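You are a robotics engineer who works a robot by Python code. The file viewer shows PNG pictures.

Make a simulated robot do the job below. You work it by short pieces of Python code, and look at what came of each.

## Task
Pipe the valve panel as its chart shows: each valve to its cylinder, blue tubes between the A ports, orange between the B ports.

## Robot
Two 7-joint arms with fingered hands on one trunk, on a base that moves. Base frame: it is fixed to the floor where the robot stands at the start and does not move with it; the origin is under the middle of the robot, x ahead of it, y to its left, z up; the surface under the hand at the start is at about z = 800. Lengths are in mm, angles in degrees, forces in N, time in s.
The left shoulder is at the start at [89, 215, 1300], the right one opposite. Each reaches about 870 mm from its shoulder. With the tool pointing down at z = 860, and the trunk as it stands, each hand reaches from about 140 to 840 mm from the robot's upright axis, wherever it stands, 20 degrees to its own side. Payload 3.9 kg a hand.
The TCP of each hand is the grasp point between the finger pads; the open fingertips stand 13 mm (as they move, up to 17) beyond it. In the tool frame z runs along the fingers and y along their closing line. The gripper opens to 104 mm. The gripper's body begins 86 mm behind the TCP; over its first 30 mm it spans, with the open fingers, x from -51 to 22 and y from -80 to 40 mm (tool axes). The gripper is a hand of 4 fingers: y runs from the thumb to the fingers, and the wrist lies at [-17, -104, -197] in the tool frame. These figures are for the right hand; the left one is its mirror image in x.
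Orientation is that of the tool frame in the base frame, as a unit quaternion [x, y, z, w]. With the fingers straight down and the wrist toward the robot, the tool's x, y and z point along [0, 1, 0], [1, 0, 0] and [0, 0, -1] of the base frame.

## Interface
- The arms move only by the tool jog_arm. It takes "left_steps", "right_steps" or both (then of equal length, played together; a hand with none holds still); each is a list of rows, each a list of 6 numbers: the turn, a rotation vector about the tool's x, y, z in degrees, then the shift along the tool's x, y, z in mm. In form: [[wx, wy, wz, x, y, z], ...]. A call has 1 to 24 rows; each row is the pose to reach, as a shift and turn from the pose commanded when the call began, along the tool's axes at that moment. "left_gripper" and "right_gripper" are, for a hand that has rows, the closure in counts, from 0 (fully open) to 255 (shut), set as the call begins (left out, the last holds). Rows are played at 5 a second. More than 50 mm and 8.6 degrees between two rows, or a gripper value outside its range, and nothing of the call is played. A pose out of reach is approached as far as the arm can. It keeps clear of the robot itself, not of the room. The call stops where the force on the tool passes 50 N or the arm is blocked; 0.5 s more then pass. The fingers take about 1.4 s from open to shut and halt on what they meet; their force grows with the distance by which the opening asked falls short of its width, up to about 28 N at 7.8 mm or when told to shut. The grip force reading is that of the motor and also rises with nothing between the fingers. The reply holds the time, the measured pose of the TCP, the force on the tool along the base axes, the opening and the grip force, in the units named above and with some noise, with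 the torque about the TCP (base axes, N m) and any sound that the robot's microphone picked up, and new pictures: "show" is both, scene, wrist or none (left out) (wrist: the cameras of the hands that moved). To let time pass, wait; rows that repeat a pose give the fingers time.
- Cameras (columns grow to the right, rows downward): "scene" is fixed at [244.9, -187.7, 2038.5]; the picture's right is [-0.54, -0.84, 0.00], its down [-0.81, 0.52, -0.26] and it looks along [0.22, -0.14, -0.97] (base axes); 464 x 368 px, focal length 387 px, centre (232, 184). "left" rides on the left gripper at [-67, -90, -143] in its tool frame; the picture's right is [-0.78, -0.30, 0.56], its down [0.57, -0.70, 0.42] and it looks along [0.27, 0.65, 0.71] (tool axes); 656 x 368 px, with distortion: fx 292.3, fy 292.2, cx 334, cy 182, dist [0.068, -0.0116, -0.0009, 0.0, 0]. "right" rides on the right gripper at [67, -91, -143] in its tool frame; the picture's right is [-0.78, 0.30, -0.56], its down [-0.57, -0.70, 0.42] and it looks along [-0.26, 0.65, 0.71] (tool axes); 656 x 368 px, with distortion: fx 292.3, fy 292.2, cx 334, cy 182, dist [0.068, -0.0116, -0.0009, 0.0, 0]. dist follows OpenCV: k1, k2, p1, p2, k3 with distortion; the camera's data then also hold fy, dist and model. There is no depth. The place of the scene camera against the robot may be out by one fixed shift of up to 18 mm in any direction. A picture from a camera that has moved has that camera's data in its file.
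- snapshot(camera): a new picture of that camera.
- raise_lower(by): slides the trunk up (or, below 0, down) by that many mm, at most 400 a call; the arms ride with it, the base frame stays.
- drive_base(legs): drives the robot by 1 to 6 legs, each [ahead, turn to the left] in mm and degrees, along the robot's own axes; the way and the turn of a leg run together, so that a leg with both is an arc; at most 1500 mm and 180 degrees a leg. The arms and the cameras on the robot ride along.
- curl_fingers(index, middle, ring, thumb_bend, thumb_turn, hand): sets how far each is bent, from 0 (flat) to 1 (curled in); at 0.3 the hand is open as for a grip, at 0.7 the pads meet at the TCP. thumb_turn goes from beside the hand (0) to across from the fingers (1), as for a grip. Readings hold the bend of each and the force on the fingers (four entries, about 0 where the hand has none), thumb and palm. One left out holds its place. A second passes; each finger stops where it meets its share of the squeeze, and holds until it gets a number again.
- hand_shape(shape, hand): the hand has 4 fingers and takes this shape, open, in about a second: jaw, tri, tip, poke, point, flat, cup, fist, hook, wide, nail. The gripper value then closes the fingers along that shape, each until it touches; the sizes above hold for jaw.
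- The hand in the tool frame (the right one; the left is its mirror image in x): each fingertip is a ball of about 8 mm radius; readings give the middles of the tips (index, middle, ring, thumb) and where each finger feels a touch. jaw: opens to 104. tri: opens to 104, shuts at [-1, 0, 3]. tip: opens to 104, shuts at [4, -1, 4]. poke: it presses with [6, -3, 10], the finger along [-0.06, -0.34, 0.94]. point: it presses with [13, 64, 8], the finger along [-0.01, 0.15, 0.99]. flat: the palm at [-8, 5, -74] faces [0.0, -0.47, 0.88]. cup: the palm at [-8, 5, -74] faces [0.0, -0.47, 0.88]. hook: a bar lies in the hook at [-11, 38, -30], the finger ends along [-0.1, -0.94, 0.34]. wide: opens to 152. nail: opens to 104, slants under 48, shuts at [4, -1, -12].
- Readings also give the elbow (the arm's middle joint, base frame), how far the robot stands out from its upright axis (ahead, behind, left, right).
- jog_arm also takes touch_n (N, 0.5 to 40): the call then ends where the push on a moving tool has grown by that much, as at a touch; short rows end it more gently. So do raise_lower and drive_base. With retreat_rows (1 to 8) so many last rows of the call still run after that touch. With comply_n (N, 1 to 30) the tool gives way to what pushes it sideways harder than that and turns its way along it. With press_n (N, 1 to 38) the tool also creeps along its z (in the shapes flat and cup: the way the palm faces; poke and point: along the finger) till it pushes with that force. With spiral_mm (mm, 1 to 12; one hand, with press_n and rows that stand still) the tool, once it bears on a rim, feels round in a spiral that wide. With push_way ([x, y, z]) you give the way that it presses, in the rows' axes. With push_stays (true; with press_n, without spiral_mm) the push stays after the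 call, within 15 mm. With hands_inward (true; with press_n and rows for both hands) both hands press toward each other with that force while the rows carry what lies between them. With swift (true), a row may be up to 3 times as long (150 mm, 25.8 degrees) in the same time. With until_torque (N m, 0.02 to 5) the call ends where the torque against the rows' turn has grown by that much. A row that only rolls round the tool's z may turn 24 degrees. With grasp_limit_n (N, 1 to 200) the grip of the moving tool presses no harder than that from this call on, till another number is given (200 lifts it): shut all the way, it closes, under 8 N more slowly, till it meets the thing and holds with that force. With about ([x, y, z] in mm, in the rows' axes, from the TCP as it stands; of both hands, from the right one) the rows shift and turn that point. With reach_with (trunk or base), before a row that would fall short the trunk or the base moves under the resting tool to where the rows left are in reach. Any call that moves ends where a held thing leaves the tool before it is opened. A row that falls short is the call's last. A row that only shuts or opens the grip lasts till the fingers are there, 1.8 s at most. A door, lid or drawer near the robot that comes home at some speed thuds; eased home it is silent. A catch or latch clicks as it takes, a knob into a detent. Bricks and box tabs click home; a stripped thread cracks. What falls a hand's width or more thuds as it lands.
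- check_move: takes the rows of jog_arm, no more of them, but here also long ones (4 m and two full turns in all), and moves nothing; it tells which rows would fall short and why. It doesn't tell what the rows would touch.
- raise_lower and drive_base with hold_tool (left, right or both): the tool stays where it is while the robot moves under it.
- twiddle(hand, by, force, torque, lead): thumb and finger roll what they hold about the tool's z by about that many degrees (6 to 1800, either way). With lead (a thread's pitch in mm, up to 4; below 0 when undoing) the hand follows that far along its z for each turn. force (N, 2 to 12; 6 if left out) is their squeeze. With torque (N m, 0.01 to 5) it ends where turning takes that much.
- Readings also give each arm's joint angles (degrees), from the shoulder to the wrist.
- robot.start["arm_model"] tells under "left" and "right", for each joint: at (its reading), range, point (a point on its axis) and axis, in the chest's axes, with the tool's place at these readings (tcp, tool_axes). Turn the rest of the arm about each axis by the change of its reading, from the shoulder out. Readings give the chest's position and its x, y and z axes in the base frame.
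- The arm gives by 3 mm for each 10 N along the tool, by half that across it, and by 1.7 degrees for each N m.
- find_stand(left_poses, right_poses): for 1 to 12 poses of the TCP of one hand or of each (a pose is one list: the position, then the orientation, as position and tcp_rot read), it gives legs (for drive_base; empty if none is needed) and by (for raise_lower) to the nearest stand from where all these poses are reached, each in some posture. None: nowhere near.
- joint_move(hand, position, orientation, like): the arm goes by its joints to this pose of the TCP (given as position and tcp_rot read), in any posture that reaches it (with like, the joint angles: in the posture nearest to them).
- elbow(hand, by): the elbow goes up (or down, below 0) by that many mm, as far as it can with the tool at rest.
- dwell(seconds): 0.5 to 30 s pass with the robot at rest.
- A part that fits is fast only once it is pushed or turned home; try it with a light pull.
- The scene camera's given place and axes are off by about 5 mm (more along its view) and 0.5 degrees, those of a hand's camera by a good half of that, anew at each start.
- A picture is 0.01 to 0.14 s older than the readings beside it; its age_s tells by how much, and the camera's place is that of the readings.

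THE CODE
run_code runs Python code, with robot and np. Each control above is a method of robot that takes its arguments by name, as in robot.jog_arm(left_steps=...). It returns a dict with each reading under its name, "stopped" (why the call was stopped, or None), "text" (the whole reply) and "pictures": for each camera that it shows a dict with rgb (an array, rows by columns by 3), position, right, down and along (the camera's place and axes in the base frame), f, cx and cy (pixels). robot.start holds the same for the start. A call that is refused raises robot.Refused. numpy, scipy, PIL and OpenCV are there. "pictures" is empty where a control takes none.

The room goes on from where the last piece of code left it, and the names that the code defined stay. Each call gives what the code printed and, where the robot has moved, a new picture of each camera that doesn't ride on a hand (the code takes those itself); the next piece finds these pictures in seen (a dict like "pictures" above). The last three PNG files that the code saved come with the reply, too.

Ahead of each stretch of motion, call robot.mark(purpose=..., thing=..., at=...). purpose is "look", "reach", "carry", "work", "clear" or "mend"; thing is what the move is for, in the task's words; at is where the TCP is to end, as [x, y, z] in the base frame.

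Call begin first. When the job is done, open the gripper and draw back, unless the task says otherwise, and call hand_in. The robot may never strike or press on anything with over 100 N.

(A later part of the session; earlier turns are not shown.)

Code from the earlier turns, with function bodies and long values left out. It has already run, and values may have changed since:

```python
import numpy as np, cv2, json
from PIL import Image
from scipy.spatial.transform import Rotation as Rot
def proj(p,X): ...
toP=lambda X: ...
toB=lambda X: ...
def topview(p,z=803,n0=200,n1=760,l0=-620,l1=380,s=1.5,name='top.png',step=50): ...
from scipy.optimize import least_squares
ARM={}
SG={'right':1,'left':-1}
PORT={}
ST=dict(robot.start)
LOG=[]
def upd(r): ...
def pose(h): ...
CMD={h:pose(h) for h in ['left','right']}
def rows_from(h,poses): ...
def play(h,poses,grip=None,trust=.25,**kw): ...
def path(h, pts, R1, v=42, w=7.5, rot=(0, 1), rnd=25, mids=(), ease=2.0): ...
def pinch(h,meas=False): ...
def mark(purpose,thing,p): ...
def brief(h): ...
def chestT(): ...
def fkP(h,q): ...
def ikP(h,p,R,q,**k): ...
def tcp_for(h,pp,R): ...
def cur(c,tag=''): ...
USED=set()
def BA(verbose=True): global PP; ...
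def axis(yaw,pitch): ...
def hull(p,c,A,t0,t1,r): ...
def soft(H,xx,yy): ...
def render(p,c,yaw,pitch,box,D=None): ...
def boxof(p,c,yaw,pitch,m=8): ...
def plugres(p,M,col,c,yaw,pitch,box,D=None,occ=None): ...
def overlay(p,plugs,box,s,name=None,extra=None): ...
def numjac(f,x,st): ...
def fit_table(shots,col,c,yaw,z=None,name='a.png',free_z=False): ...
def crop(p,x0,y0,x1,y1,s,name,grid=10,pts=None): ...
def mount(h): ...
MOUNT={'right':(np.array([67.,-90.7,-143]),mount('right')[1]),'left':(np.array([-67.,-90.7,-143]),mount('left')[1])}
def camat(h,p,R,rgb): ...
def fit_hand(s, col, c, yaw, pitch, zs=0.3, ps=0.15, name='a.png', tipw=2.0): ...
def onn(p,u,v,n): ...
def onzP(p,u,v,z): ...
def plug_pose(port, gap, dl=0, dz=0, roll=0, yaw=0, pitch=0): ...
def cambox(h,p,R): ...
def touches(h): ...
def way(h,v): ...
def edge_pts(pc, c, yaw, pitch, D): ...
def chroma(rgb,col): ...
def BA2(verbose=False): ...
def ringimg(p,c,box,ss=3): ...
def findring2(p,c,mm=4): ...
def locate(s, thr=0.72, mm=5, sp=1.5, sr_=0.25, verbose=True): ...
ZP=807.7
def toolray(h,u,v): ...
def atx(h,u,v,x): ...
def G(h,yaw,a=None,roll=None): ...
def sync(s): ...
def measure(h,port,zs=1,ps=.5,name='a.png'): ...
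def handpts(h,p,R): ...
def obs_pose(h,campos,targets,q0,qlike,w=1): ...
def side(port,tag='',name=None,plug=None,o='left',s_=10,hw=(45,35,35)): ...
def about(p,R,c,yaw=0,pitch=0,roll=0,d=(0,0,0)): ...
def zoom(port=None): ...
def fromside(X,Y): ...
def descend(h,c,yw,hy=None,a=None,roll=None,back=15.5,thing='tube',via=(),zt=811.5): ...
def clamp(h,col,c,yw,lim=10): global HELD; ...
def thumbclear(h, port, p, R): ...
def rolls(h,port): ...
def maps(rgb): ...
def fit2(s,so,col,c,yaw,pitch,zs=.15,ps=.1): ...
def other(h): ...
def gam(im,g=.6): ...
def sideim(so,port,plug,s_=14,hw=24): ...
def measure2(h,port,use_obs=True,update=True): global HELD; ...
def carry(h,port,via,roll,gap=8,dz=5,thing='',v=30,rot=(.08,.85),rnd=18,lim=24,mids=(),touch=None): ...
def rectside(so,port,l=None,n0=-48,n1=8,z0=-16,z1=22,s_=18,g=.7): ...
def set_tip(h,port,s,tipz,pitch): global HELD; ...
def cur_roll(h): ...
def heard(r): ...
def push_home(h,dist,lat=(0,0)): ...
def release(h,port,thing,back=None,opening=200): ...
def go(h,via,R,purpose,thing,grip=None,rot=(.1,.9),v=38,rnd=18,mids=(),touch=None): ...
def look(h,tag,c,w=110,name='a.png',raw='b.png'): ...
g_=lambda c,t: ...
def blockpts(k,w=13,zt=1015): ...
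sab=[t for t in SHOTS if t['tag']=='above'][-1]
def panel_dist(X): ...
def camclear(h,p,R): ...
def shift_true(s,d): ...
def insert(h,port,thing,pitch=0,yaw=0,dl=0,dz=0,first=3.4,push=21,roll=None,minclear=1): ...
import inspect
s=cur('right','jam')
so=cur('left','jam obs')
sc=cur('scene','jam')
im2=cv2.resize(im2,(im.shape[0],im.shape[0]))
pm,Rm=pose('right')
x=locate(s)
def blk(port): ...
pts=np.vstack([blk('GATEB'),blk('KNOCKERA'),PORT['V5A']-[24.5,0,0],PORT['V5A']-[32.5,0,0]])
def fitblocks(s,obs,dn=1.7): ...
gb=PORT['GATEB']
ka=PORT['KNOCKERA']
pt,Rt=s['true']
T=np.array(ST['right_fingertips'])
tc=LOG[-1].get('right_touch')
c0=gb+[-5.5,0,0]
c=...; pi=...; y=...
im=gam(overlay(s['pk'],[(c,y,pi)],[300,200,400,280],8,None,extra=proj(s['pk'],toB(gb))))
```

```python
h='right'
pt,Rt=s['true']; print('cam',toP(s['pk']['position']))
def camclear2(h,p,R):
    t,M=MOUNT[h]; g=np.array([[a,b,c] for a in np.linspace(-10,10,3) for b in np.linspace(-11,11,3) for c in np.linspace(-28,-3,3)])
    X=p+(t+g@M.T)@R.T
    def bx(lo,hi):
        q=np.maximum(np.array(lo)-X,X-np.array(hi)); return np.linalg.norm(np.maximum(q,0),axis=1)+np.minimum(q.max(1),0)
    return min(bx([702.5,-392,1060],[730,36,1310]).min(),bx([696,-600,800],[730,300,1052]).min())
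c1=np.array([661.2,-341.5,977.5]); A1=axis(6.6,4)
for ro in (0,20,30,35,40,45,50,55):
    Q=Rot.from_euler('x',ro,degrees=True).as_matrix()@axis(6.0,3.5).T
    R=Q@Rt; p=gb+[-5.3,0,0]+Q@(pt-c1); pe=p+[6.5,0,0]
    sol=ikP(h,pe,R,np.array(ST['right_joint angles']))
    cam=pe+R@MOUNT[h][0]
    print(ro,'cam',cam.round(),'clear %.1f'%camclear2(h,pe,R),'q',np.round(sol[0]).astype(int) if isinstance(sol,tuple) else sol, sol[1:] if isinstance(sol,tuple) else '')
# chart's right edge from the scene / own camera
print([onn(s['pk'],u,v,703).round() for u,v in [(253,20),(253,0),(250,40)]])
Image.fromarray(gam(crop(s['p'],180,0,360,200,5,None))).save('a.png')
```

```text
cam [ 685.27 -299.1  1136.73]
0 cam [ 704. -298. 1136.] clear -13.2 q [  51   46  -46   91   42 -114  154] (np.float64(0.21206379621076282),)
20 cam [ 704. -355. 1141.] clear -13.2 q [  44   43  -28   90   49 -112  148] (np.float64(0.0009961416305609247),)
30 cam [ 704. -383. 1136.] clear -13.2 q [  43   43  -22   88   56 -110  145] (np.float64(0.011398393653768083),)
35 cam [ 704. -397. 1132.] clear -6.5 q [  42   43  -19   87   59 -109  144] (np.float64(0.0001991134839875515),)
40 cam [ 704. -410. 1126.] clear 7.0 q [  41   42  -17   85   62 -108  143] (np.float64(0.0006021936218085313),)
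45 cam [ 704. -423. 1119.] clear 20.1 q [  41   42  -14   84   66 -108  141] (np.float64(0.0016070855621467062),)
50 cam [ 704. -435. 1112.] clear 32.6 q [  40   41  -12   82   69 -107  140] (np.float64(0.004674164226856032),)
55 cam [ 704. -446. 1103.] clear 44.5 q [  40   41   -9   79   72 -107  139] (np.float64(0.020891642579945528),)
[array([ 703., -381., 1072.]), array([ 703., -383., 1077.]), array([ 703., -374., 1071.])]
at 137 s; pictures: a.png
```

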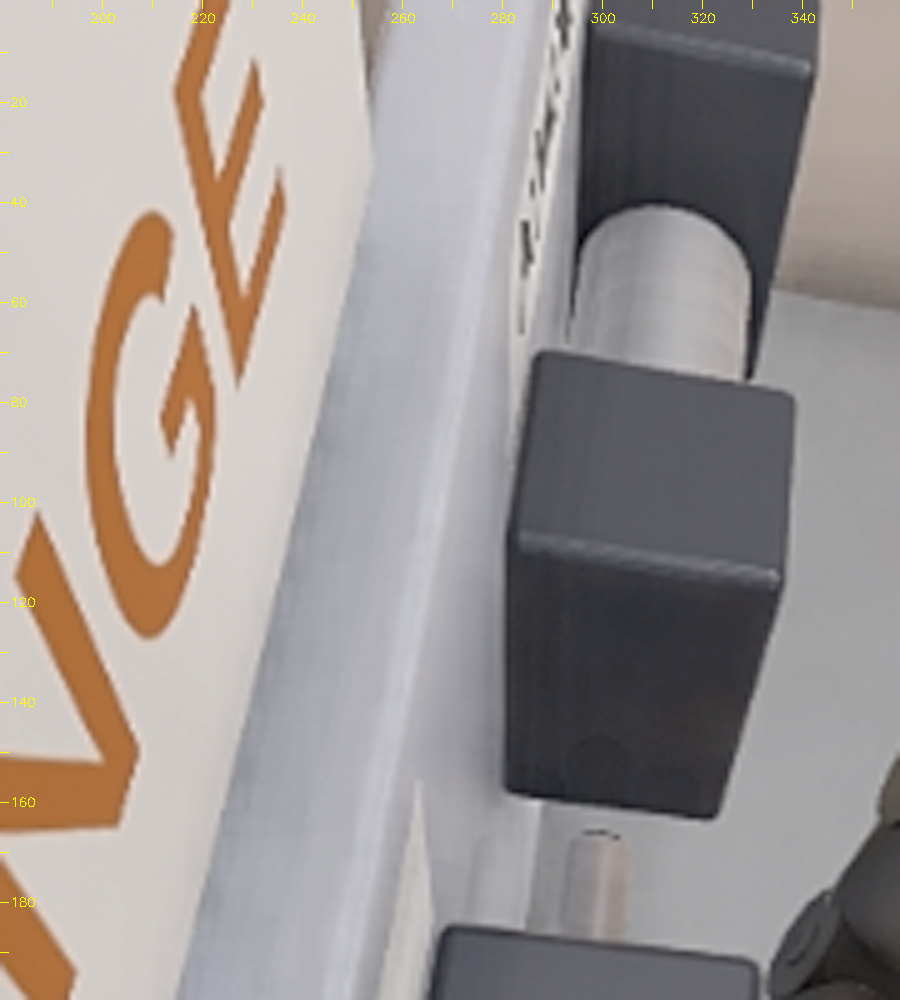

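```python
print([k for k in ST if k.startswith('right')])
for L in LOG[-8:]:
    if 'right_ft_force' in L: print(L['t'],toP(L['right_ft_force']).round(1),toP(L['right_ft_torque']).round(2) if 'right_ft_torque' in L else None, toP(L['right_position']).round(1))
seen_=set()
for L in LOG:
    if 'right_ft_force' in L and abs(toP(L['right_ft_force'])[0])>3.5 and L['t'] not in seen_:
        seen_.add(L['t']); print(L['t'],toP(L['right_ft_force']).round(1),(toP(L['right_ft_torque'])*1000).round(0), toP(L['right_position']).round(1),L.get('heard'),L['right_fingertips'][0],L['right_fingertips'][3])
```

```text
['right_position', 'right_tcp_rot', 'right_ft_force', 'right_wrist_torque', 'right_gripper_width', 'right_grip_force', 'right_shape', 'right_bend', 'right_finger forces', 'right_fingertips', 'right_joint angles', 'right_elbow', "right joints allow a turn about the tool's z of", 'right_touch', 'right_mean force']
118.8 [-0.   0.4  0.3] None [ 650.9 -381.   845.4]
123.6 [-0.7 -0.5  0.1] None [ 524.6 -272.6  835.4]
124.7 [-0.2  0.7 -1. ] None [ 528.  -270.5  806.7]
126.2 [ 0.7 -0.4  0.1] None [ 529.  -269.5  799.1]
128.1 [0.2 1.  2.7] None [ 528.9 -270.1  797.9]
133.4 [ 0.  -0.1  0.3] None [ 636.2 -343.9  964. ]
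135.2 [-2.2  0.2  0.1] None [ 645.9 -342.6  962.9]
137.1 [-19.9  -0.2  -2.2] None [ 656.3 -341.7  964.3]
Traceback (most recent call last):
  File "code90", line 8, in <module>
    seen_.add(L['t']); print(L['t'],toP(L['right_ft_force']).round(1),(toP(L['right_ft_torque'])*1000).round(0), toP(L['right_position']).round(1),L.get('heard'),L['right_fingertips'][0],L['right_fingertips'][3])
                                                                           ~^^^^^^^^^^^^^^^^^^^
KeyError: 'right_ft_torque'
at 137 s; pictures: none, as the robot has not moved
```

```python
seen_=set()
for L in LOG:
    if 'right_ft_force' in L and (abs(toP(L['right_ft_force'])[0])>2 or L['t']>133) and L['t'] not in seen_:
        seen_.add(L['t']); print(L['t'],toP(L['right_ft_force']).round(1),(toP(L['right_wrist_torque'])*1000).round(0), toP(L['right_position']).round(1),L.get('heard'),L['right_fingertips'][0],L['right_fingertips'][3])
```

```text
73.6 [-2.9  1.6 -0.1] [-38. -12.  30.] [ 648.2 -341.   837.9] None [8.3, 6.4, -10.6] [-0.3, -13.8, -13.0]
78.4 [-3.1  1.4 -0.9] [-23. -60.  50.] [ 648.1 -340.8  837.9] None [8.3, 6.4, -10.6] [-0.3, -13.8, -13.0]
79.9 [-4.6 -0.3 -6.1] [-22.  67.  10.] [ 650.  -340.7  844.1] None [8.3, 6.4, -10.6] [-0.7, -13.1, -13.2]
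81.3 [-4.9 -1.6 -6.2] [ 16.  79. -40.] [ 649.4 -340.7  847.4] None [7.6, 8.1, -10.4] [-0.7, -13.1, -13.2]
84.2 [-13.3   0.6  -3.2] [-32. -63. -30.] [ 655.7 -341.2  847.8] None [8.0, 7.0, -10.8] [-1.4, -12.6, -13.2]
85.3 [-8.1  0.2 -3.9] [-13. -25. -20.] [ 656.5 -339.3  848.1] None [7.3, 8.1, -10.8] [-1.4, -12.6, -13.2]
87.1 [-12.5   1.5  -3.5] [ -7. -44. -20.] [ 661.3 -340.6  847.8] snap [8.4, 6.7, -11.0] [-1.2, -13.1, -13.1]
88.0 [-3.7  0.8 -4.9] [-28.  54.   0.] [ 660.9 -340.4  847.9] None [8.4, 6.7, -11.0] [0.8, -13.4, -13.4]
88.7 [-3.   0.6 -0.9] [  6. -51.   0.] [ 661.2 -339.2  849.5] None [8.8, 8.6, -10.9] [-0.4, -14.0, -13.8]
115.5 [-9.6  2.3 -0.2] [-29. -73. -20.] [ 652.9 -381.8  845.3] None [8.0, 7.4, -11.4] [-1.9, -13.1, -13.1]
116.7 [-14.4   1.9  -2.2] [  3. -73. -40.] [ 654.7 -382.   846.9] snap [8.0, 7.4, -11.4] [-1.9, -13.1, -13.1]
118.1 [3.5 1.1 0.9] [-6. 19. 50.] [ 652.  -380.6  845.8] None [8.0, 7.4, -11.4] [0.2, -14.2, -13.0]
133.4 [ 0.  -0.1  0.3] [-13. -25.  20.] [ 636.2 -343.9  964. ] None [8.1, 7.7, -10.9] [-2.0, -13.1, -13.5]
135.2 [-2.2  0.2  0.1] [25. 19. 20.] [ 645.9 -342.6  962.9] None [8.1, 7.7, -10.9] [-0.9, -13.3, -13.0]
137.1 [-19.9  -0.2  -2.2] [   2. -136.  -50.] [ 656.3 -341.7  964.3] None [8.1, 7.7, -10.9] [-5.8, -10.1, -14.7]
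at 137 s; pictures: none, as the robot has not moved
```

```python
camclear_old=camclear
def camclear(h,p,R):
    t,M=MOUNT[h]; g=np.array([[a,b,c] for a in np.linspace(-10,10,3) for b in np.linspace(-11,11,3) for c in np.linspace(-28,-3,3)])
    X=p+(t+g@M.T)@R.T; d=camclear_old(h,p,R)
    if X[:,2].min()>1060: d=camclear2(h,p,R)
    return d
HELD=dict(c=Rt.T@(c1-pt),A=Rt.T@A1,col='O')
CMD[h]=(pt+(CMD[h][0]-pm),Rt.copy())
piv=gb+[1.5,-.3,0]
def stage(ro,f,dn=0):
    Q=Rot.from_euler('x',ro,degrees=True).as_matrix()@axis(5.2*f,3.5*f).T
    return piv+Q@(pt+[0,0,.3]-piv)+np.array([dn,0,0])+f*np.array([0,.3,0]),Q@Rt
ps=[stage(0,0,3),stage(2,0,0)]+[stage(r_,0,-.3) for r_ in(7,14,21,28,35)]+[stage(41,.15,-.3),stage(45,.45,-.2),stage(48,.8,0),stage(48,1,.3),stage(48,1,.3)]
print([round(camclear(h,*x)) for x in ps])
ck=robot.check_move(right_steps=rows_from(h,ps)); print(ck['text'].split('\n')[0])
if 'every row' in ck['text']:
    mark('mend','orange tube at GATE B',ps[-1][0])
    r=play(h,ps,trust=0); brief(h); print(heard(r))
    s=cur(h,'rolled'); so=cur('left','rolled obs'); locate(so,thr=.75,verbose=False); s['pk']=camat(h,*CMD[h],s['p']['rgb']); s['true']=CMD[h]
    im=rectside(so,'GATEB'); im2=cv2.resize(gam(crop(s['p'],270,190,390,310,6,None,pts=proj(s['pk'],toB([gb,gb-[30,0,0]])))),(im.shape[0],im.shape[0]))
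    Image.fromarray(np.hstack([im,im2])).save('a.png')
    Image.fromarray(gam(cv2.resize(s['p']['rgb'],None,fx=2,fy=2,interpolation=cv2.INTER_CUBIC),.75)).save('b.png')
```

```text
[1, 4, 4, 4, 4, 4, 7, 13, 21, 29, 28, 28]
every row is in reach
right t 139.7 pinch [ 655.1 -344.4  977.6] cmd [ 654.8 -343.6  977.2] F [-3.8 -1.5  0.7] w 3.3 gf 24.0 ff [24.4, 0.1, 0.1, 0.0, 21.5, 0.0] q [  38   45  -14   86   71 -105  141] el [ 275. -421. 1067.] chest z 1202.7
   tips [8.1, 7.7, -10.9] [-5.2, -11.0, -14.2] stopped: None {} {'right_touch': [[4.1, 4.3, -6.6], None, None, [-2.9, -6.8, -8.6]]}
None
at 140 s; pictures: scene, a.png, b.png
```

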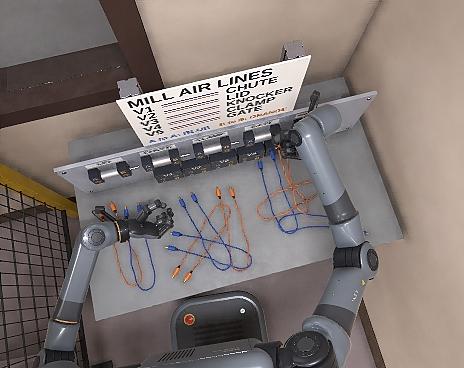

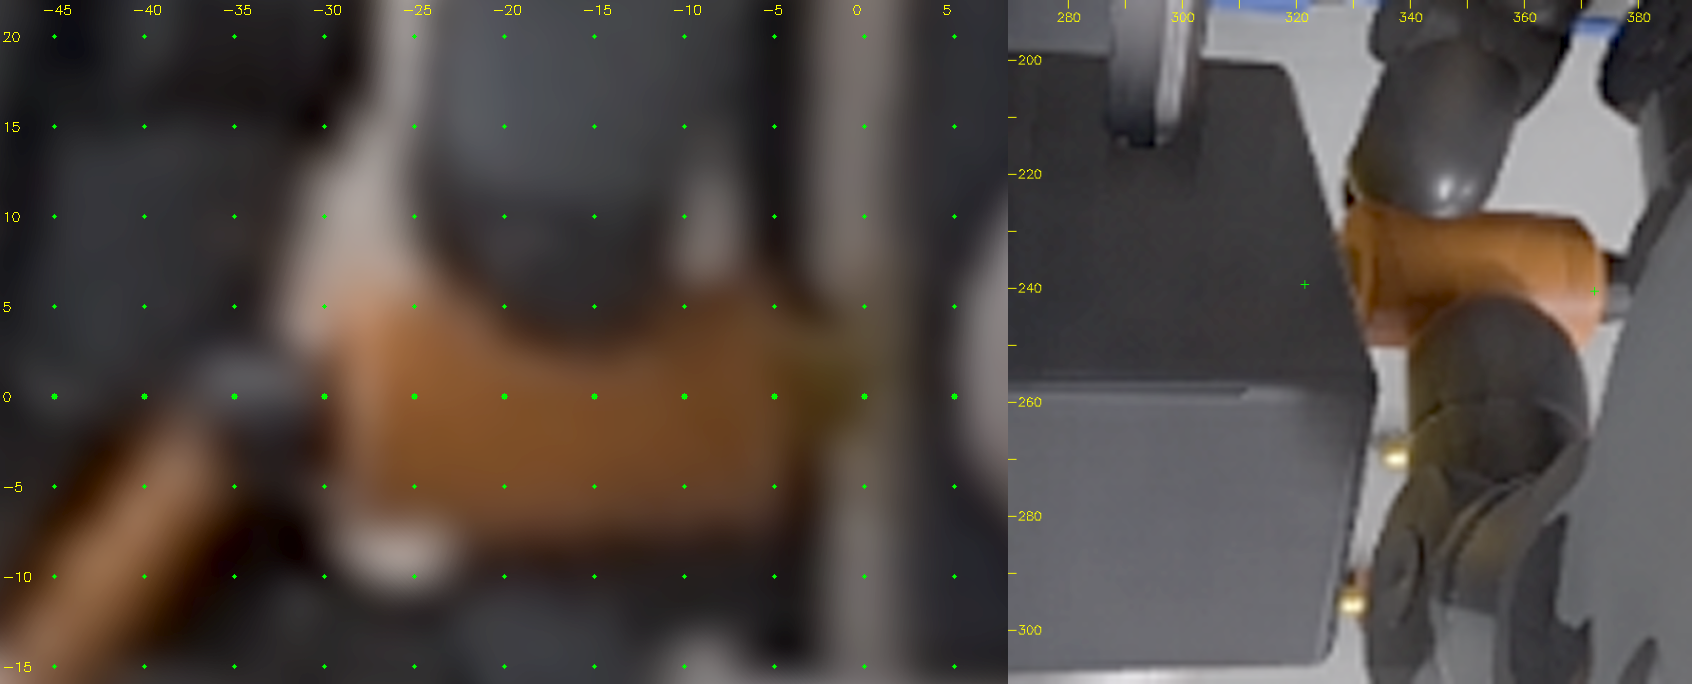

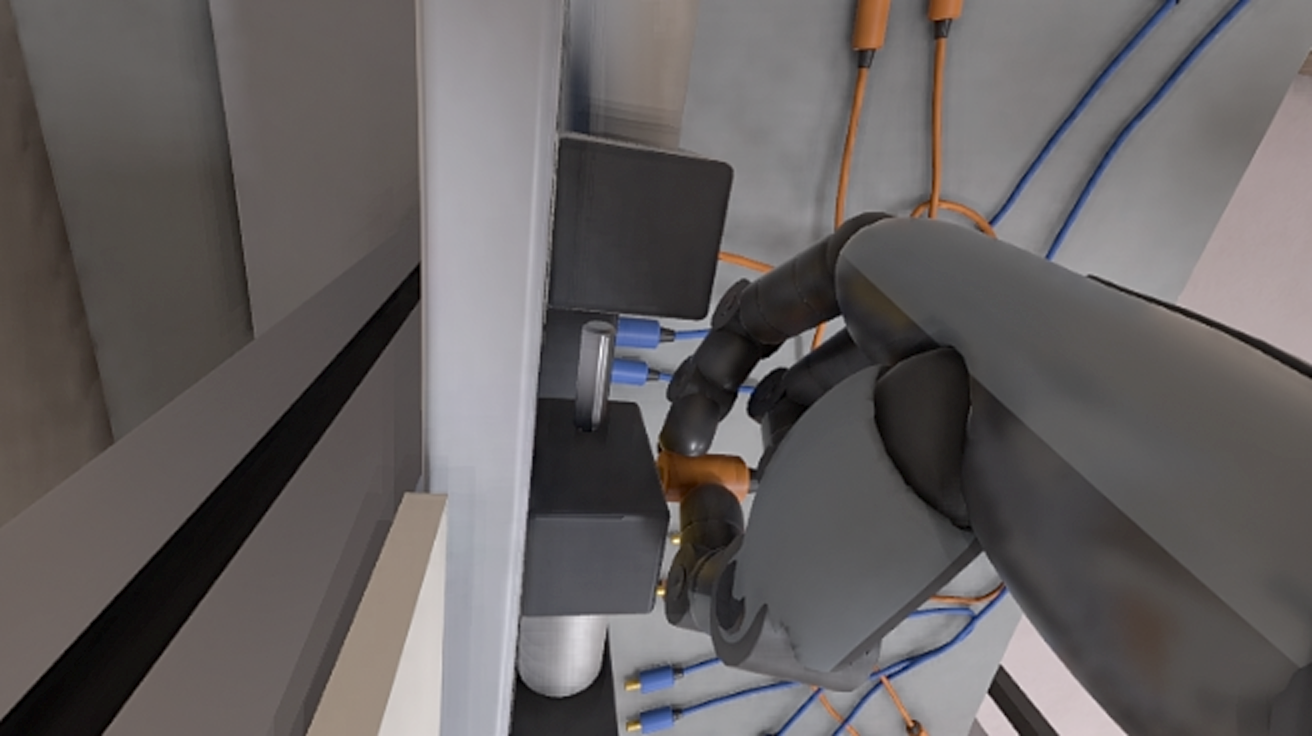

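```python
mark('work','orange tube at GATE B',CMD[h][0]+[6,0,0])
r=push_home(h,11,lat=(-.4,0))
so=cur('left','obs'); locate(so,thr=.75,verbose=False); s=cur(h,'pushed')
im=rectside(so,'GATEB'); im2=cv2.resize(gam(crop(s['p'],270,190,390,310,6,None)),(im.shape[0],im.shape[0]))
Image.fromarray(np.hstack([im,im2])).save('a.png')
```

```text
right t 141.5 pinch [ 661.  -345.2  976.1] cmd [ 665.8 -344.   977.2] F [-17.9  -0.3  -0.4] w 2.9 gf 23.8 ff [31.1, 0.0, 0.0, 0.0, 20.7, 0.0] q [  40   44  -15   83   70 -105  140] el [ 281. -411. 1069.] chest z 1202.0
   tips [8.1, 7.7, -10.9] [-5.0, -11.6, -15.1] stopped: None {'heard': 'snap'} {'right_touch': [[5.8, 2.5, -7.0], None, None, [-3.3, -6.2, -9.3]]}
HEARD snap moved [ 6.3 -1.6 -1.2]
at 142 s; pictures: scene, a.png
```

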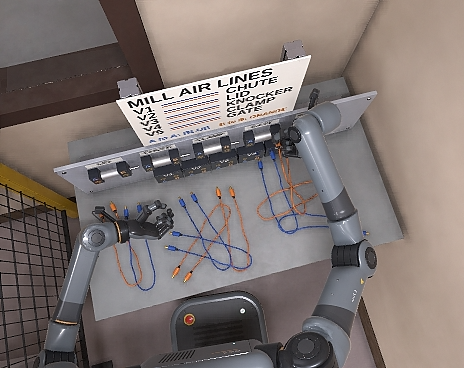

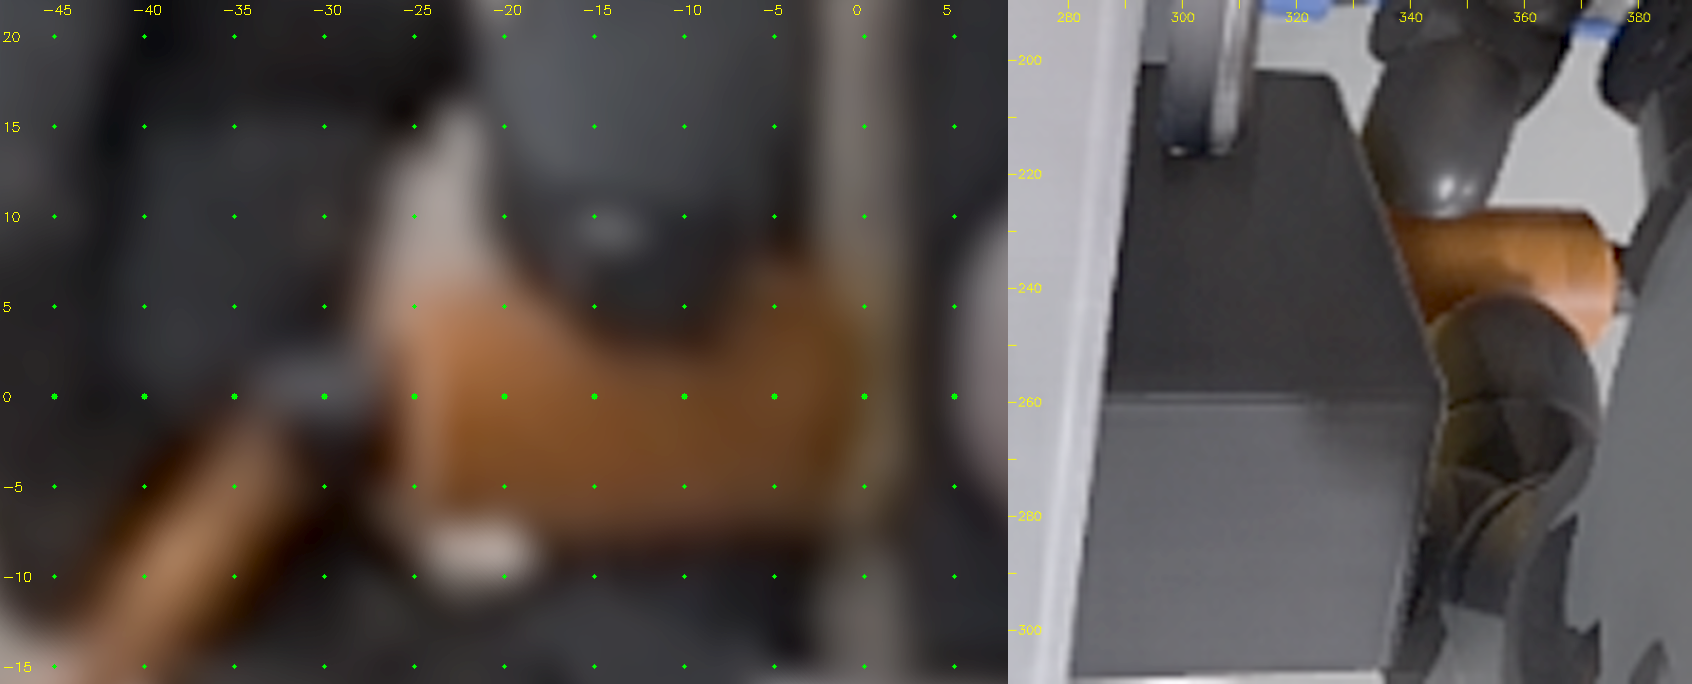

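```python
ok=release(h,'GATEB','orange tube at GATE B',back=7.5); print(ok); brief(h)
sc=cur('scene','after gateB')
Image.fromarray(gam(topview(sc['p'],z=805,l0=-640,l1=-140,n0=280,n1=700,s=2.4,name=None,step=50),.8)).save('a.png')
s=cur(h,'released'); s['pk']=camat(h,*CMD[h],s['p']['rgb'])
Image.fromarray(gam(topview(s['pk'],z=805,l0=-640,l1=-140,n0=280,n1=700,s=2.4,name=None,step=50),.8)).save('b.png')
```

```text
right t 142.6 pinch [ 658.6 -345.7  976. ] cmd [ 655.3 -344.   977.2] F [ 3.2 -1.8  0.4] w 2.8 gf 24.1 ff [25.4, 0.0, 0.0, 0.1, 23.6, 0.1] q [  39   46  -15   86   72 -104  141] el [ 273. -421. 1072.] chest z 1202.1
   tips [8.1, 7.7, -10.9] [-5.2, -11.5, -14.0] stopped: None {} {'right_touch': [[5.0, 4.3, -7.6], None, None, [-2.4, -6.2, -8.9]]}
PULL [ 3.2 -1.8  0.4]
True
right t 143.3 pinch [ 658.7 -345.8  976.1] cmd [ 656.8 -344.   977.2] F [-0.8 -2.7  0.1] w 5.9 gf 0.1 ff [1.3, 0.0, 0.0, 0.0, 0.9, 0.0] q [  39   46  -15   85   72 -104  141] el [ 278. -424. 1072.] chest z 1203.1
   tips [8.1, 9.7, -11.0] [-5.7, -13.4, -14.0] stopped: None {} {'right_touch': [[4.1, 3.8, -8.5], None, None, [-4.5, -5.9, -11.0]]}
at 144 s; pictures: scene, a.png, b.png
```

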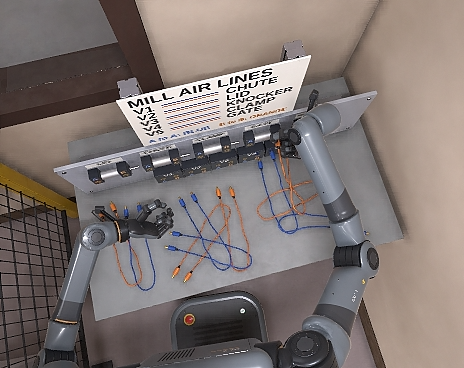

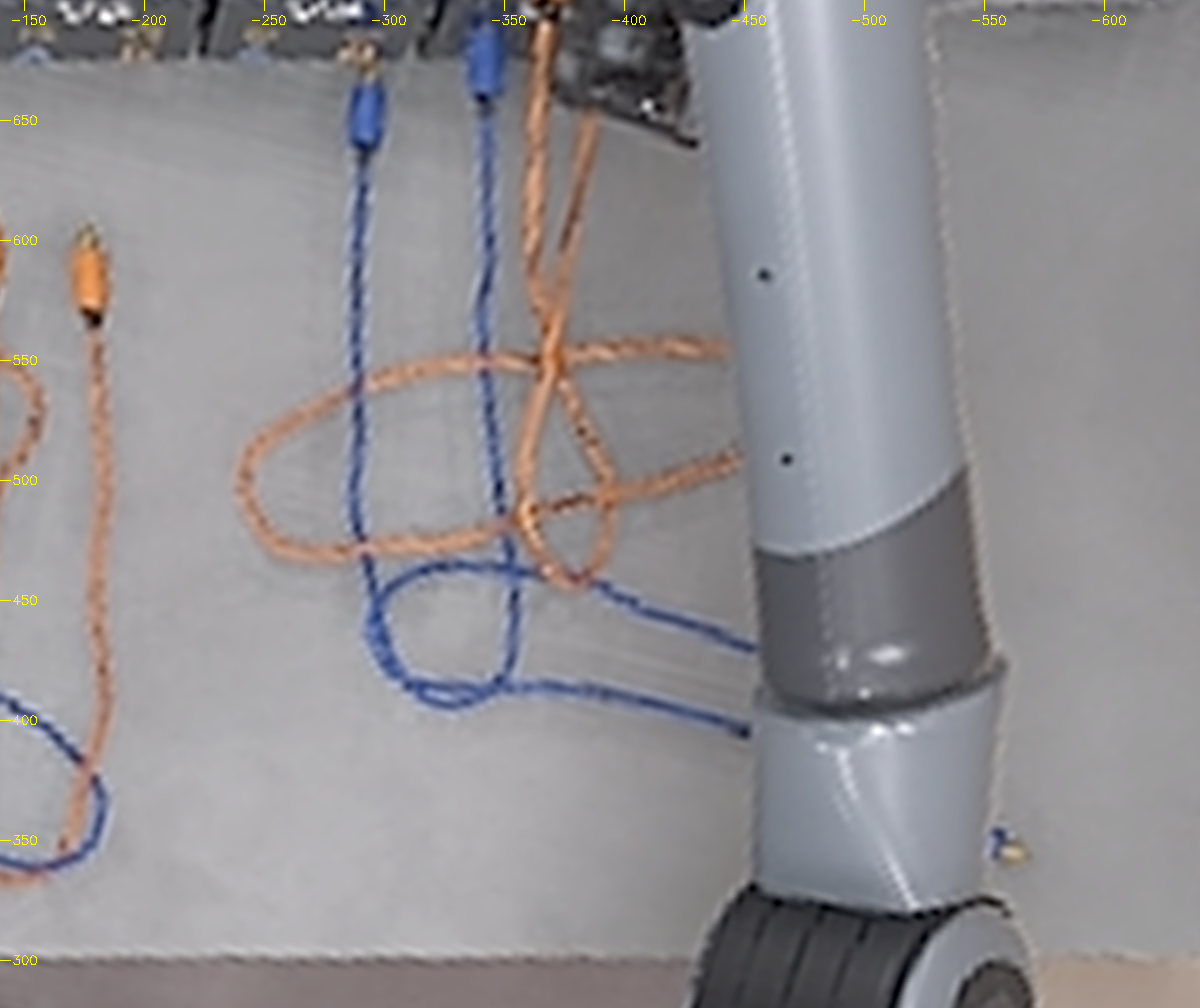

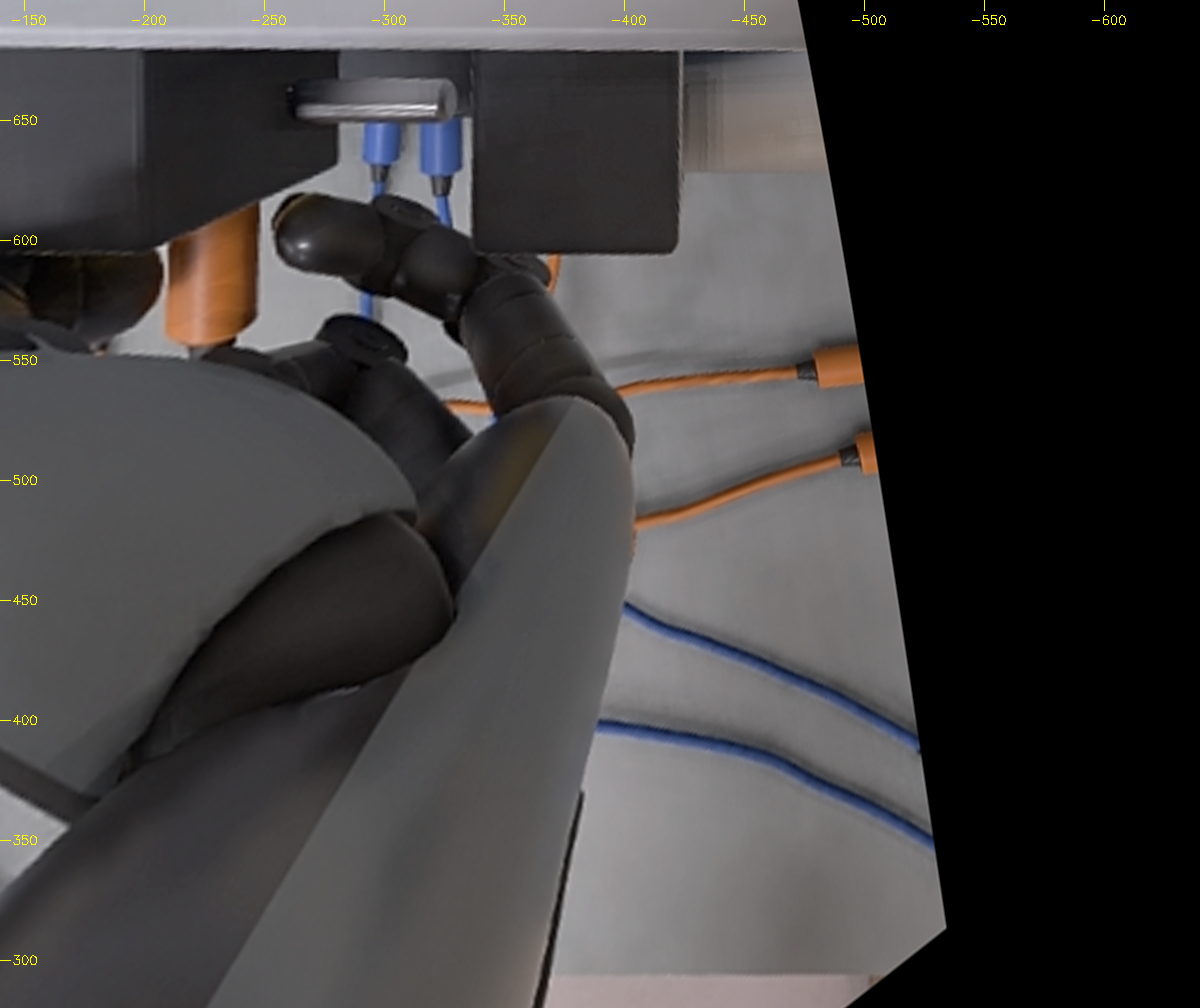

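```python
def seated_dist(X):
    X=np.atleast_2d(X); out=np.full(len(X),999.)
    for k in USED:
        c=PORT[k]; rad=np.hypot(X[:,1]-c[1],X[:,2]-c[2])
        d1=np.hypot(X[:,0]-np.clip(X[:,0],c[0]-25,c[0]),np.maximum(rad-7,0)); d2=np.hypot(X[:,0]-np.clip(X[:,0],c[0]-33,c[0]),np.maximum(rad-4,0))
        out=np.minimum(out,np.minimum(d1,d2))
    return out
BODY=np.array([[0,-40,-20,10.5],[0,-28,-16,10],[3,-48,-50,12],[0,-45,-75,17],[9,23,-21,8.5],[10,42,-36,10],[-11,32,-33,10],[-11,5,-35,9],[-33,28,-36,10],[-32,5,-38,9],
 [11,42,-55,11],[11,35,-80,13],[-11,35,-60,11],[-34,33,-60,11],[-38,25,-85,14],[-14,5,-100,36],[-14,-35,-120,38],[-16,-70,-155,36],[-17,-104,-197,46]],float)
BN=['thIP','thD','thM','thB','iDIP','iPIP','mPIP','mDIP','rPIP','rDIP','iP','iMCP','mP','rP','rMCP','palm1','palm2','cuff','wrist']
def bodyclear(h,p,R,verbose=False):
    X=p+(BODY[:,:3]*[SG[h],1,1])@R.T; t,M=MOUNT[h]; cam=p+R@(t+M@[0,0,-15])
    d1=seated_dist(X)-BODY[:,3]; d2=panel_dist(X)-BODY[:,3]; d3=X[:,2]-BODY[:,3]-800.6; dc=seated_dist(cam)[0]-18
    if verbose: print('plugs %s %.0f | panel %s %.0f | bench %s %.0f | cam-plugs %.0f cam-panel %.0f'%(BN[d1.argmin()],d1.min(),BN[d2.argmin()],d2.min(),BN[d3.argmin()],d3.min(),dc,camclear(h,p,R)),'wrist',X[-1].round())
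    return min(d1.min(),d2.min(),dc)
def pickpose(h,c,yw,hy=None,a=None,roll=None,back=16.5,z=811.5):
    hy=yw-12*SG[h] if hy is None else hy; R=G(h,hy,a,roll); g=np.r_[c[:2],ZP]-back*axis(yw,0)[:,0]; g[2]=z
    return tcp_for(h,g,R),R
r=upd(robot.snapshot(camera='scene')) if False else None
for nm,c,yw in [('O5a',(549,-505),-88),('O5b',(513,-522),-85),('B4a',(657,-297),0)]:
    for a in (20,26):
        for ro in (0,11,18):
            p,R=pickpose(h,np.array(c,float),yw,a=a,roll=ro); print(nm,a,ro,end=' '); bodyclear(h,p,R,True)
```

```text
O5a 20 0 plugs wrist 31 | panel wrist -43 | bench thD 2 | cam-plugs 151 cam-panel 9 wrist [ 663. -424.  977.]
O5a 20 11 plugs wrist 28 | panel wrist -10 | bench rPIP 4 | cam-plugs 152 cam-panel 39 wrist [ 630. -419.  993.]
O5a 20 18 plugs wrist 32 | panel wrist 12 | bench rPIP -0 | cam-plugs 153 cam-panel 60 wrist [ 608. -415. 1000.]
O5a 26 0 plugs wrist 15 | panel wrist -46 | bench thD 1 | cam-plugs 139 cam-panel 3 wrist [ 666. -408.  967.]
O5a 26 11 plugs wrist 10 | panel wrist -15 | bench rPIP -1 | cam-plugs 136 cam-panel 34 wrist [ 635. -402.  984.]
O5a 26 18 plugs wrist 13 | panel wrist 6 | bench rPIP -5 | cam-plugs 137 cam-panel 55 wrist [ 614. -399.  991.]
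O5b 20 0 plugs wrist 44 | panel wrist -2 | bench thD 2 | cam-plugs 164 cam-panel 46 wrist [ 623. -436.  977.]
O5b 20 11 plugs wrist 53 | panel wrist 31 | bench rPIP 4 | cam-plugs 174 cam-panel 77 wrist [ 590. -432.  993.]
O5b 20 18 plugs wrist 64 | panel wrist 53 | bench rPIP -0 | cam-plugs 180 cam-panel 97 wrist [ 567. -429. 1000.]
O5b 26 0 plugs wrist 28 | panel wrist -5 | bench thD 1 | cam-plugs 151 cam-panel 41 wrist [ 625. -419.  967.]
O5b 26 11 plugs wrist 35 | panel wrist 26 | bench rPIP -1 | cam-plugs 158 cam-panel 71 wrist [ 594. -415.  984.]
O5b 26 18 plugs wrist 46 | panel wrist 48 | bench rPIP -5 | cam-plugs 164 cam-panel 92 wrist [ 572. -412.  991.]
B4a 20 0 plugs iP -1 | panel thIP 14 | bench thD 2 | cam-plugs 112 cam-panel -10 wrist [ 580. -180.  977.]
B4a 20 11 plugs iP 5 | panel thIP 14 | bench rPIP 4 | cam-plugs 81 cam-panel -3 wrist [ 574. -213.  993.]
B4a 20 18 plugs iMCP 8 | panel thIP 15 | bench rPIP -0 | cam-plugs 61 cam-panel -11 wrist [ 569. -235. 1000.]
B4a 26 0 plugs iP 3 | panel thIP 15 | bench thD 1 | cam-plugs 115 cam-panel -5 wrist [ 564. -176.  967.]
B4a 26 11 plugs iP 9 | panel thIP 15 | bench rPIP -1 | cam-plugs 84 cam-panel 3 wrist [ 557. -207.  984.]
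B4a 26 18 plugs iP 14 | panel thIP 15 | bench rPIP -5 | cam-plugs 64 cam-panel 7 wrist [ 553. -228.  991.]
at 144 s; pictures: none, as the robot has not moved
```

```python
def go(h,via,R,purpose,thing,grip=None,rot=(.1,.9),v=38,rnd=18,mids=(),touch=None,skip=2,dry=False):
    ps=path(h,via,R,v=v,rnd=rnd,rot=rot,mids=mids)
    ck=robot.check_move(**{h+'_steps':rows_from(h,ps[1::2][:23]+ps[-1:])})['text'].split('\n')[0]
    cl=min(camclear(h,*x) for x in ps); bc=[round(bodyclear(h,*x)) for x in ps]; print(len(ps),'rows',ck,'cam clear',round(cl),'body',bc)
    if dry or 'every row' not in ck or cl<2 or min(bc[skip:])<1: print('NOT MOVED'); return None
    mark(purpose,thing,ps[-1][0])
    r=play(h,ps,grip=grip,**({'touch_n':touch} if touch else {})); brief(h); return r
g=pinch(h); R=G(h,-92,26,16)
r=go(h,[g+[-10,-20,20],g+[-50,-55,20],[555,-470,915],[546,-488,858]],R,'reach','orange tube for V3 B',rot=(.15,.92),rnd=14)
if r: s=look(h,'O5 hover',[540,-490])
```

```text
16 rows right hand would fall short: row 4, 5, 6, 7, 8, 9 (row 4: joint 6, 7 at its end (1 is at the shoulder); short by 7.0 mm and 4.0 degrees; another posture of the arm reaches the last pose; with reach_with the robot looks for a place from which the rows are in reach) cam clear 35 body [-6, 11, 29, 36, 38, 42, 45, 48, 52, 53, 53, 53, 53, 38, 21, 19]
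NOT MOVED
at 144 s; pictures: scene
```

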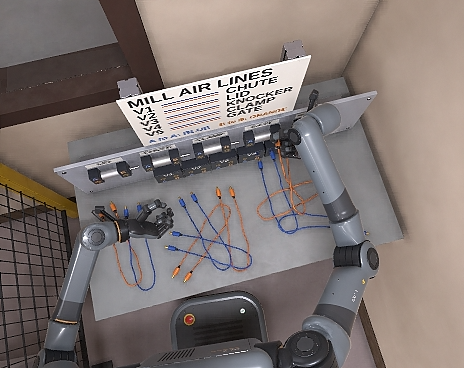

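```python
print(ARM['right']['rng'].tolist())
qn=np.array(ST['right_joint angles'])
ps=path(h,[g+[-10,-20,20],g+[-50,-55,20],[555,-470,915],[546,-488,858]],R,rot=(.15,.92),rnd=14)
q=qn
for p_,R_ in ps[1::2]:
    q,e=ikP(h,p_,R_,q); print(q.round().astype(int),round(e,1),fkP(h,q)[2][3].round())
print(robot.check_move(right_steps=rows_from(h,ps[1::2]+ps[-1:]))['text'])
```

```text
[[-66.0, 170.0], [-23.0, 147.0], [-147.0, 147.0], [2.0, 144.0], [-164.0, 164.0], [-115.0, 115.0], [-172.0, 172.0]]
[  37   49  -11   88   74 -107  141] 0.0 [ 261. -435. 1078.]
[  32   53  -10   96   71 -110  154] 0.0 [ 235. -450. 1076.]
[  30   54  -13  100   65 -111  166] 0.0 [ 226. -454. 1074.]
[  29   48  -13   99   53 -114  171] 28.9 [ 231. -436. 1051.]
[  28   36   -9   95   33 -114  171] 87.8 [ 246. -393. 1015.]
[  41   -5   32   77  -44 -114  145] 13.3 [ 312. -210.  999.]
[  41   -4   32   68  -48 -113  160] 0.0 [ 312. -215.  999.]
[  40   -3   33   63  -48 -109  165] 0.0 [ 309. -221.  996.]
right hand would fall short: row 4, 5, 6, 7, 8, 9 (row 4: joint 6, 7 at its end (1 is at the shoulder); short by 6.0 mm and 4.0 degrees; another posture of the arm reaches the last pose; with reach_with the robot looks for a place from which the rows are in reach)
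right fingertips at the last pose, as now bent (base frame): [[353.0, -631.0, 851.0], [376.0, -600.0, 886.0], [385.0, -582.0, 884.0], [391.0, -631.0, 858.0]]
at 144 s; pictures: scene
```

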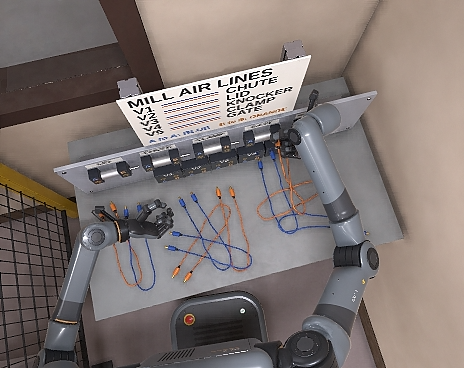

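```python
def chk(h,ps):
    k=max(1,int(np.ceil(len(ps)/23))); t=robot.check_move(**{h+'_steps':rows_from(h,ps[k-1::k][:23]+ps[-1:])})['text'].split('\n')[0]; return t
def qtrack(h,ps,q=None,center=.1):
    q=np.array(ST[h+'_joint angles']) if q is None else q; out=[]
    for p_,R_ in ps:
        q,e=ikP(h,p_,R_,q,it=25,center=center); out.append(np.r_[q,e])
    return np.array(out)
for nm,via,mids,rot,RR in [
 ('low',[g+[-10,-20,20],g+[-45,-50,10],[580,-450,890],[546,-488,855]],(G(h,-30,26,25),),(.15,1),G(h,-92,26,16)),
 ('low2',[g+[-10,-20,20],g+[-45,-50,10],[580,-450,880],[546,-488,850]],(G(h,-25,32,25),G(h,-60,34,18)),(.15,1),G(h,-92,26,16)),
 ('tilt',[g+[-10,-20,20],g+[-45,-50,10],[570,-460,900],[546,-488,855]],(G(h,-35,38,28),G(h,-65,36,16)),(.1,1),G(h,-92,26,16)),
 ('roll',[g+[-10,-20,20],g+[-45,-50,10],[570,-460,900],[546,-488,855]],(G(h,-30,26,5),G(h,-65,26,5)),(.1,1),G(h,-92,26,16)),
 ('far',[g+[-10,-20,20],g+[-35,-50,10],[600,-490,900],[546,-488,855]],(G(h,-40,28,30),),(.15,1),G(h,-92,26,16)),
 ]:
    ps=path(h,via,RR,rot=rot,rnd=14,mids=mids); print(nm,len(ps),chk(h,ps)[:170],min(round(bodyclear(h,*x)) for x in ps[2:]))
    Q=qtrack(h,ps[1::2]); print('   j6',Q[:,5].round().astype(int),'j7',Q[:,6].round().astype(int),'e',Q[:,7].round().astype(int))
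print(ST['trunk travel left (down, up)'])
```

```text
low 17 right hand would fall short: row 12, 13, 14, 15, 16, 17, 18 (row 12: joint 6, 7 at its end (1 is at the shoulder); short by 9.0 mm and 6.0 degrees; another posture of the 18
   j6 [-100  -92  -91  -99 -113 -114 -113 -108] j7 [142 152 163 169 167 161 159 163] e [ 0  0  0  0  0 23  0  0]
low2 18 every row is in reach 17
   j6 [-100  -91  -88  -94 -108 -111 -109 -107 -104] j7 [142 151 161 165 163 158 157 161 163] e [0 0 0 0 0 0 0 0 0]
tilt 18 every row is in reach 18
   j6 [ -99  -91  -90 -101 -108 -110 -107 -106 -103] j7 [144 156 168 167 159 152 154 159 162] e [0 0 0 0 0 0 0 0 0]
roll 19 right hand would fall short: row 12, 13, 14, 15, 16, 17, 18, 19, 20 (row 12: joint 6, 7 at its end (1 is at the shoulder); short by 11.0 mm and 8.0 degrees; another postu 18
   j6 [-100  -96  -97 -103 -112 -114 -114 -114 -109] j7 [144 152 160 166 168 171 169 158 163] e [ 0  0  0  0  0 49 93 21  0]
far 17 every row is in reach 18
   j6 [-100  -91  -88  -95 -107 -113 -112 -109] j7 [142 152 164 170 167 162 161 164] e [0 0 0 0 0 0 0 0]
[-655.0, 285.0]
at 144 s; pictures: scene
```

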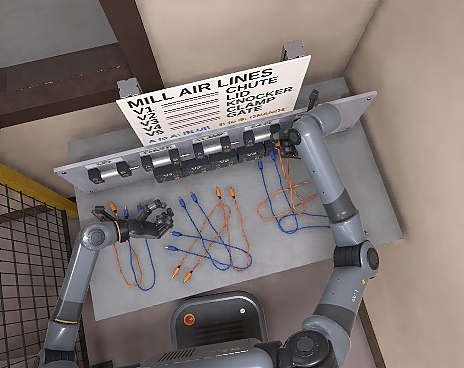

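```python
r=go(h,[g+[-10,-20,20],g+[-45,-50,10],[570,-460,900],[546,-488,855]],G(h,-92,26,16),'reach','orange tube for V3 B',rot=(.1,1),rnd=14,mids=(G(h,-35,38,28),G(h,-65,36,16)))
if r: s=look(h,'O5 hover',[540,-490])
```

```text
18 rows every row is in reach cam clear 35 body [-6, 9, 21, 32, 35, 35, 38, 43, 50, 52, 53, 53, 52, 41, 36, 27, 21, 18]
right t 147.7 pinch [ 548.3 -487.8  854.1] cmd [ 546.6 -487.9  854.8] F [0.7 0.2 0.8] w 24.2 gf 0.1 ff [0.0, 0.0, 0.1, 0.0, 0.0, 0.0] q [  35    6   16   65  -29 -115  173] el [ 293. -263.  985.] chest z 1202.2
   tips [9.2, 17.6, -12.0] [0.6, -20.7, -13.1] stopped: None {} {}
locate [0. 0. 0. 0. 0. 0.] {}
at 148 s; pictures: scene, b.png, a.png
```

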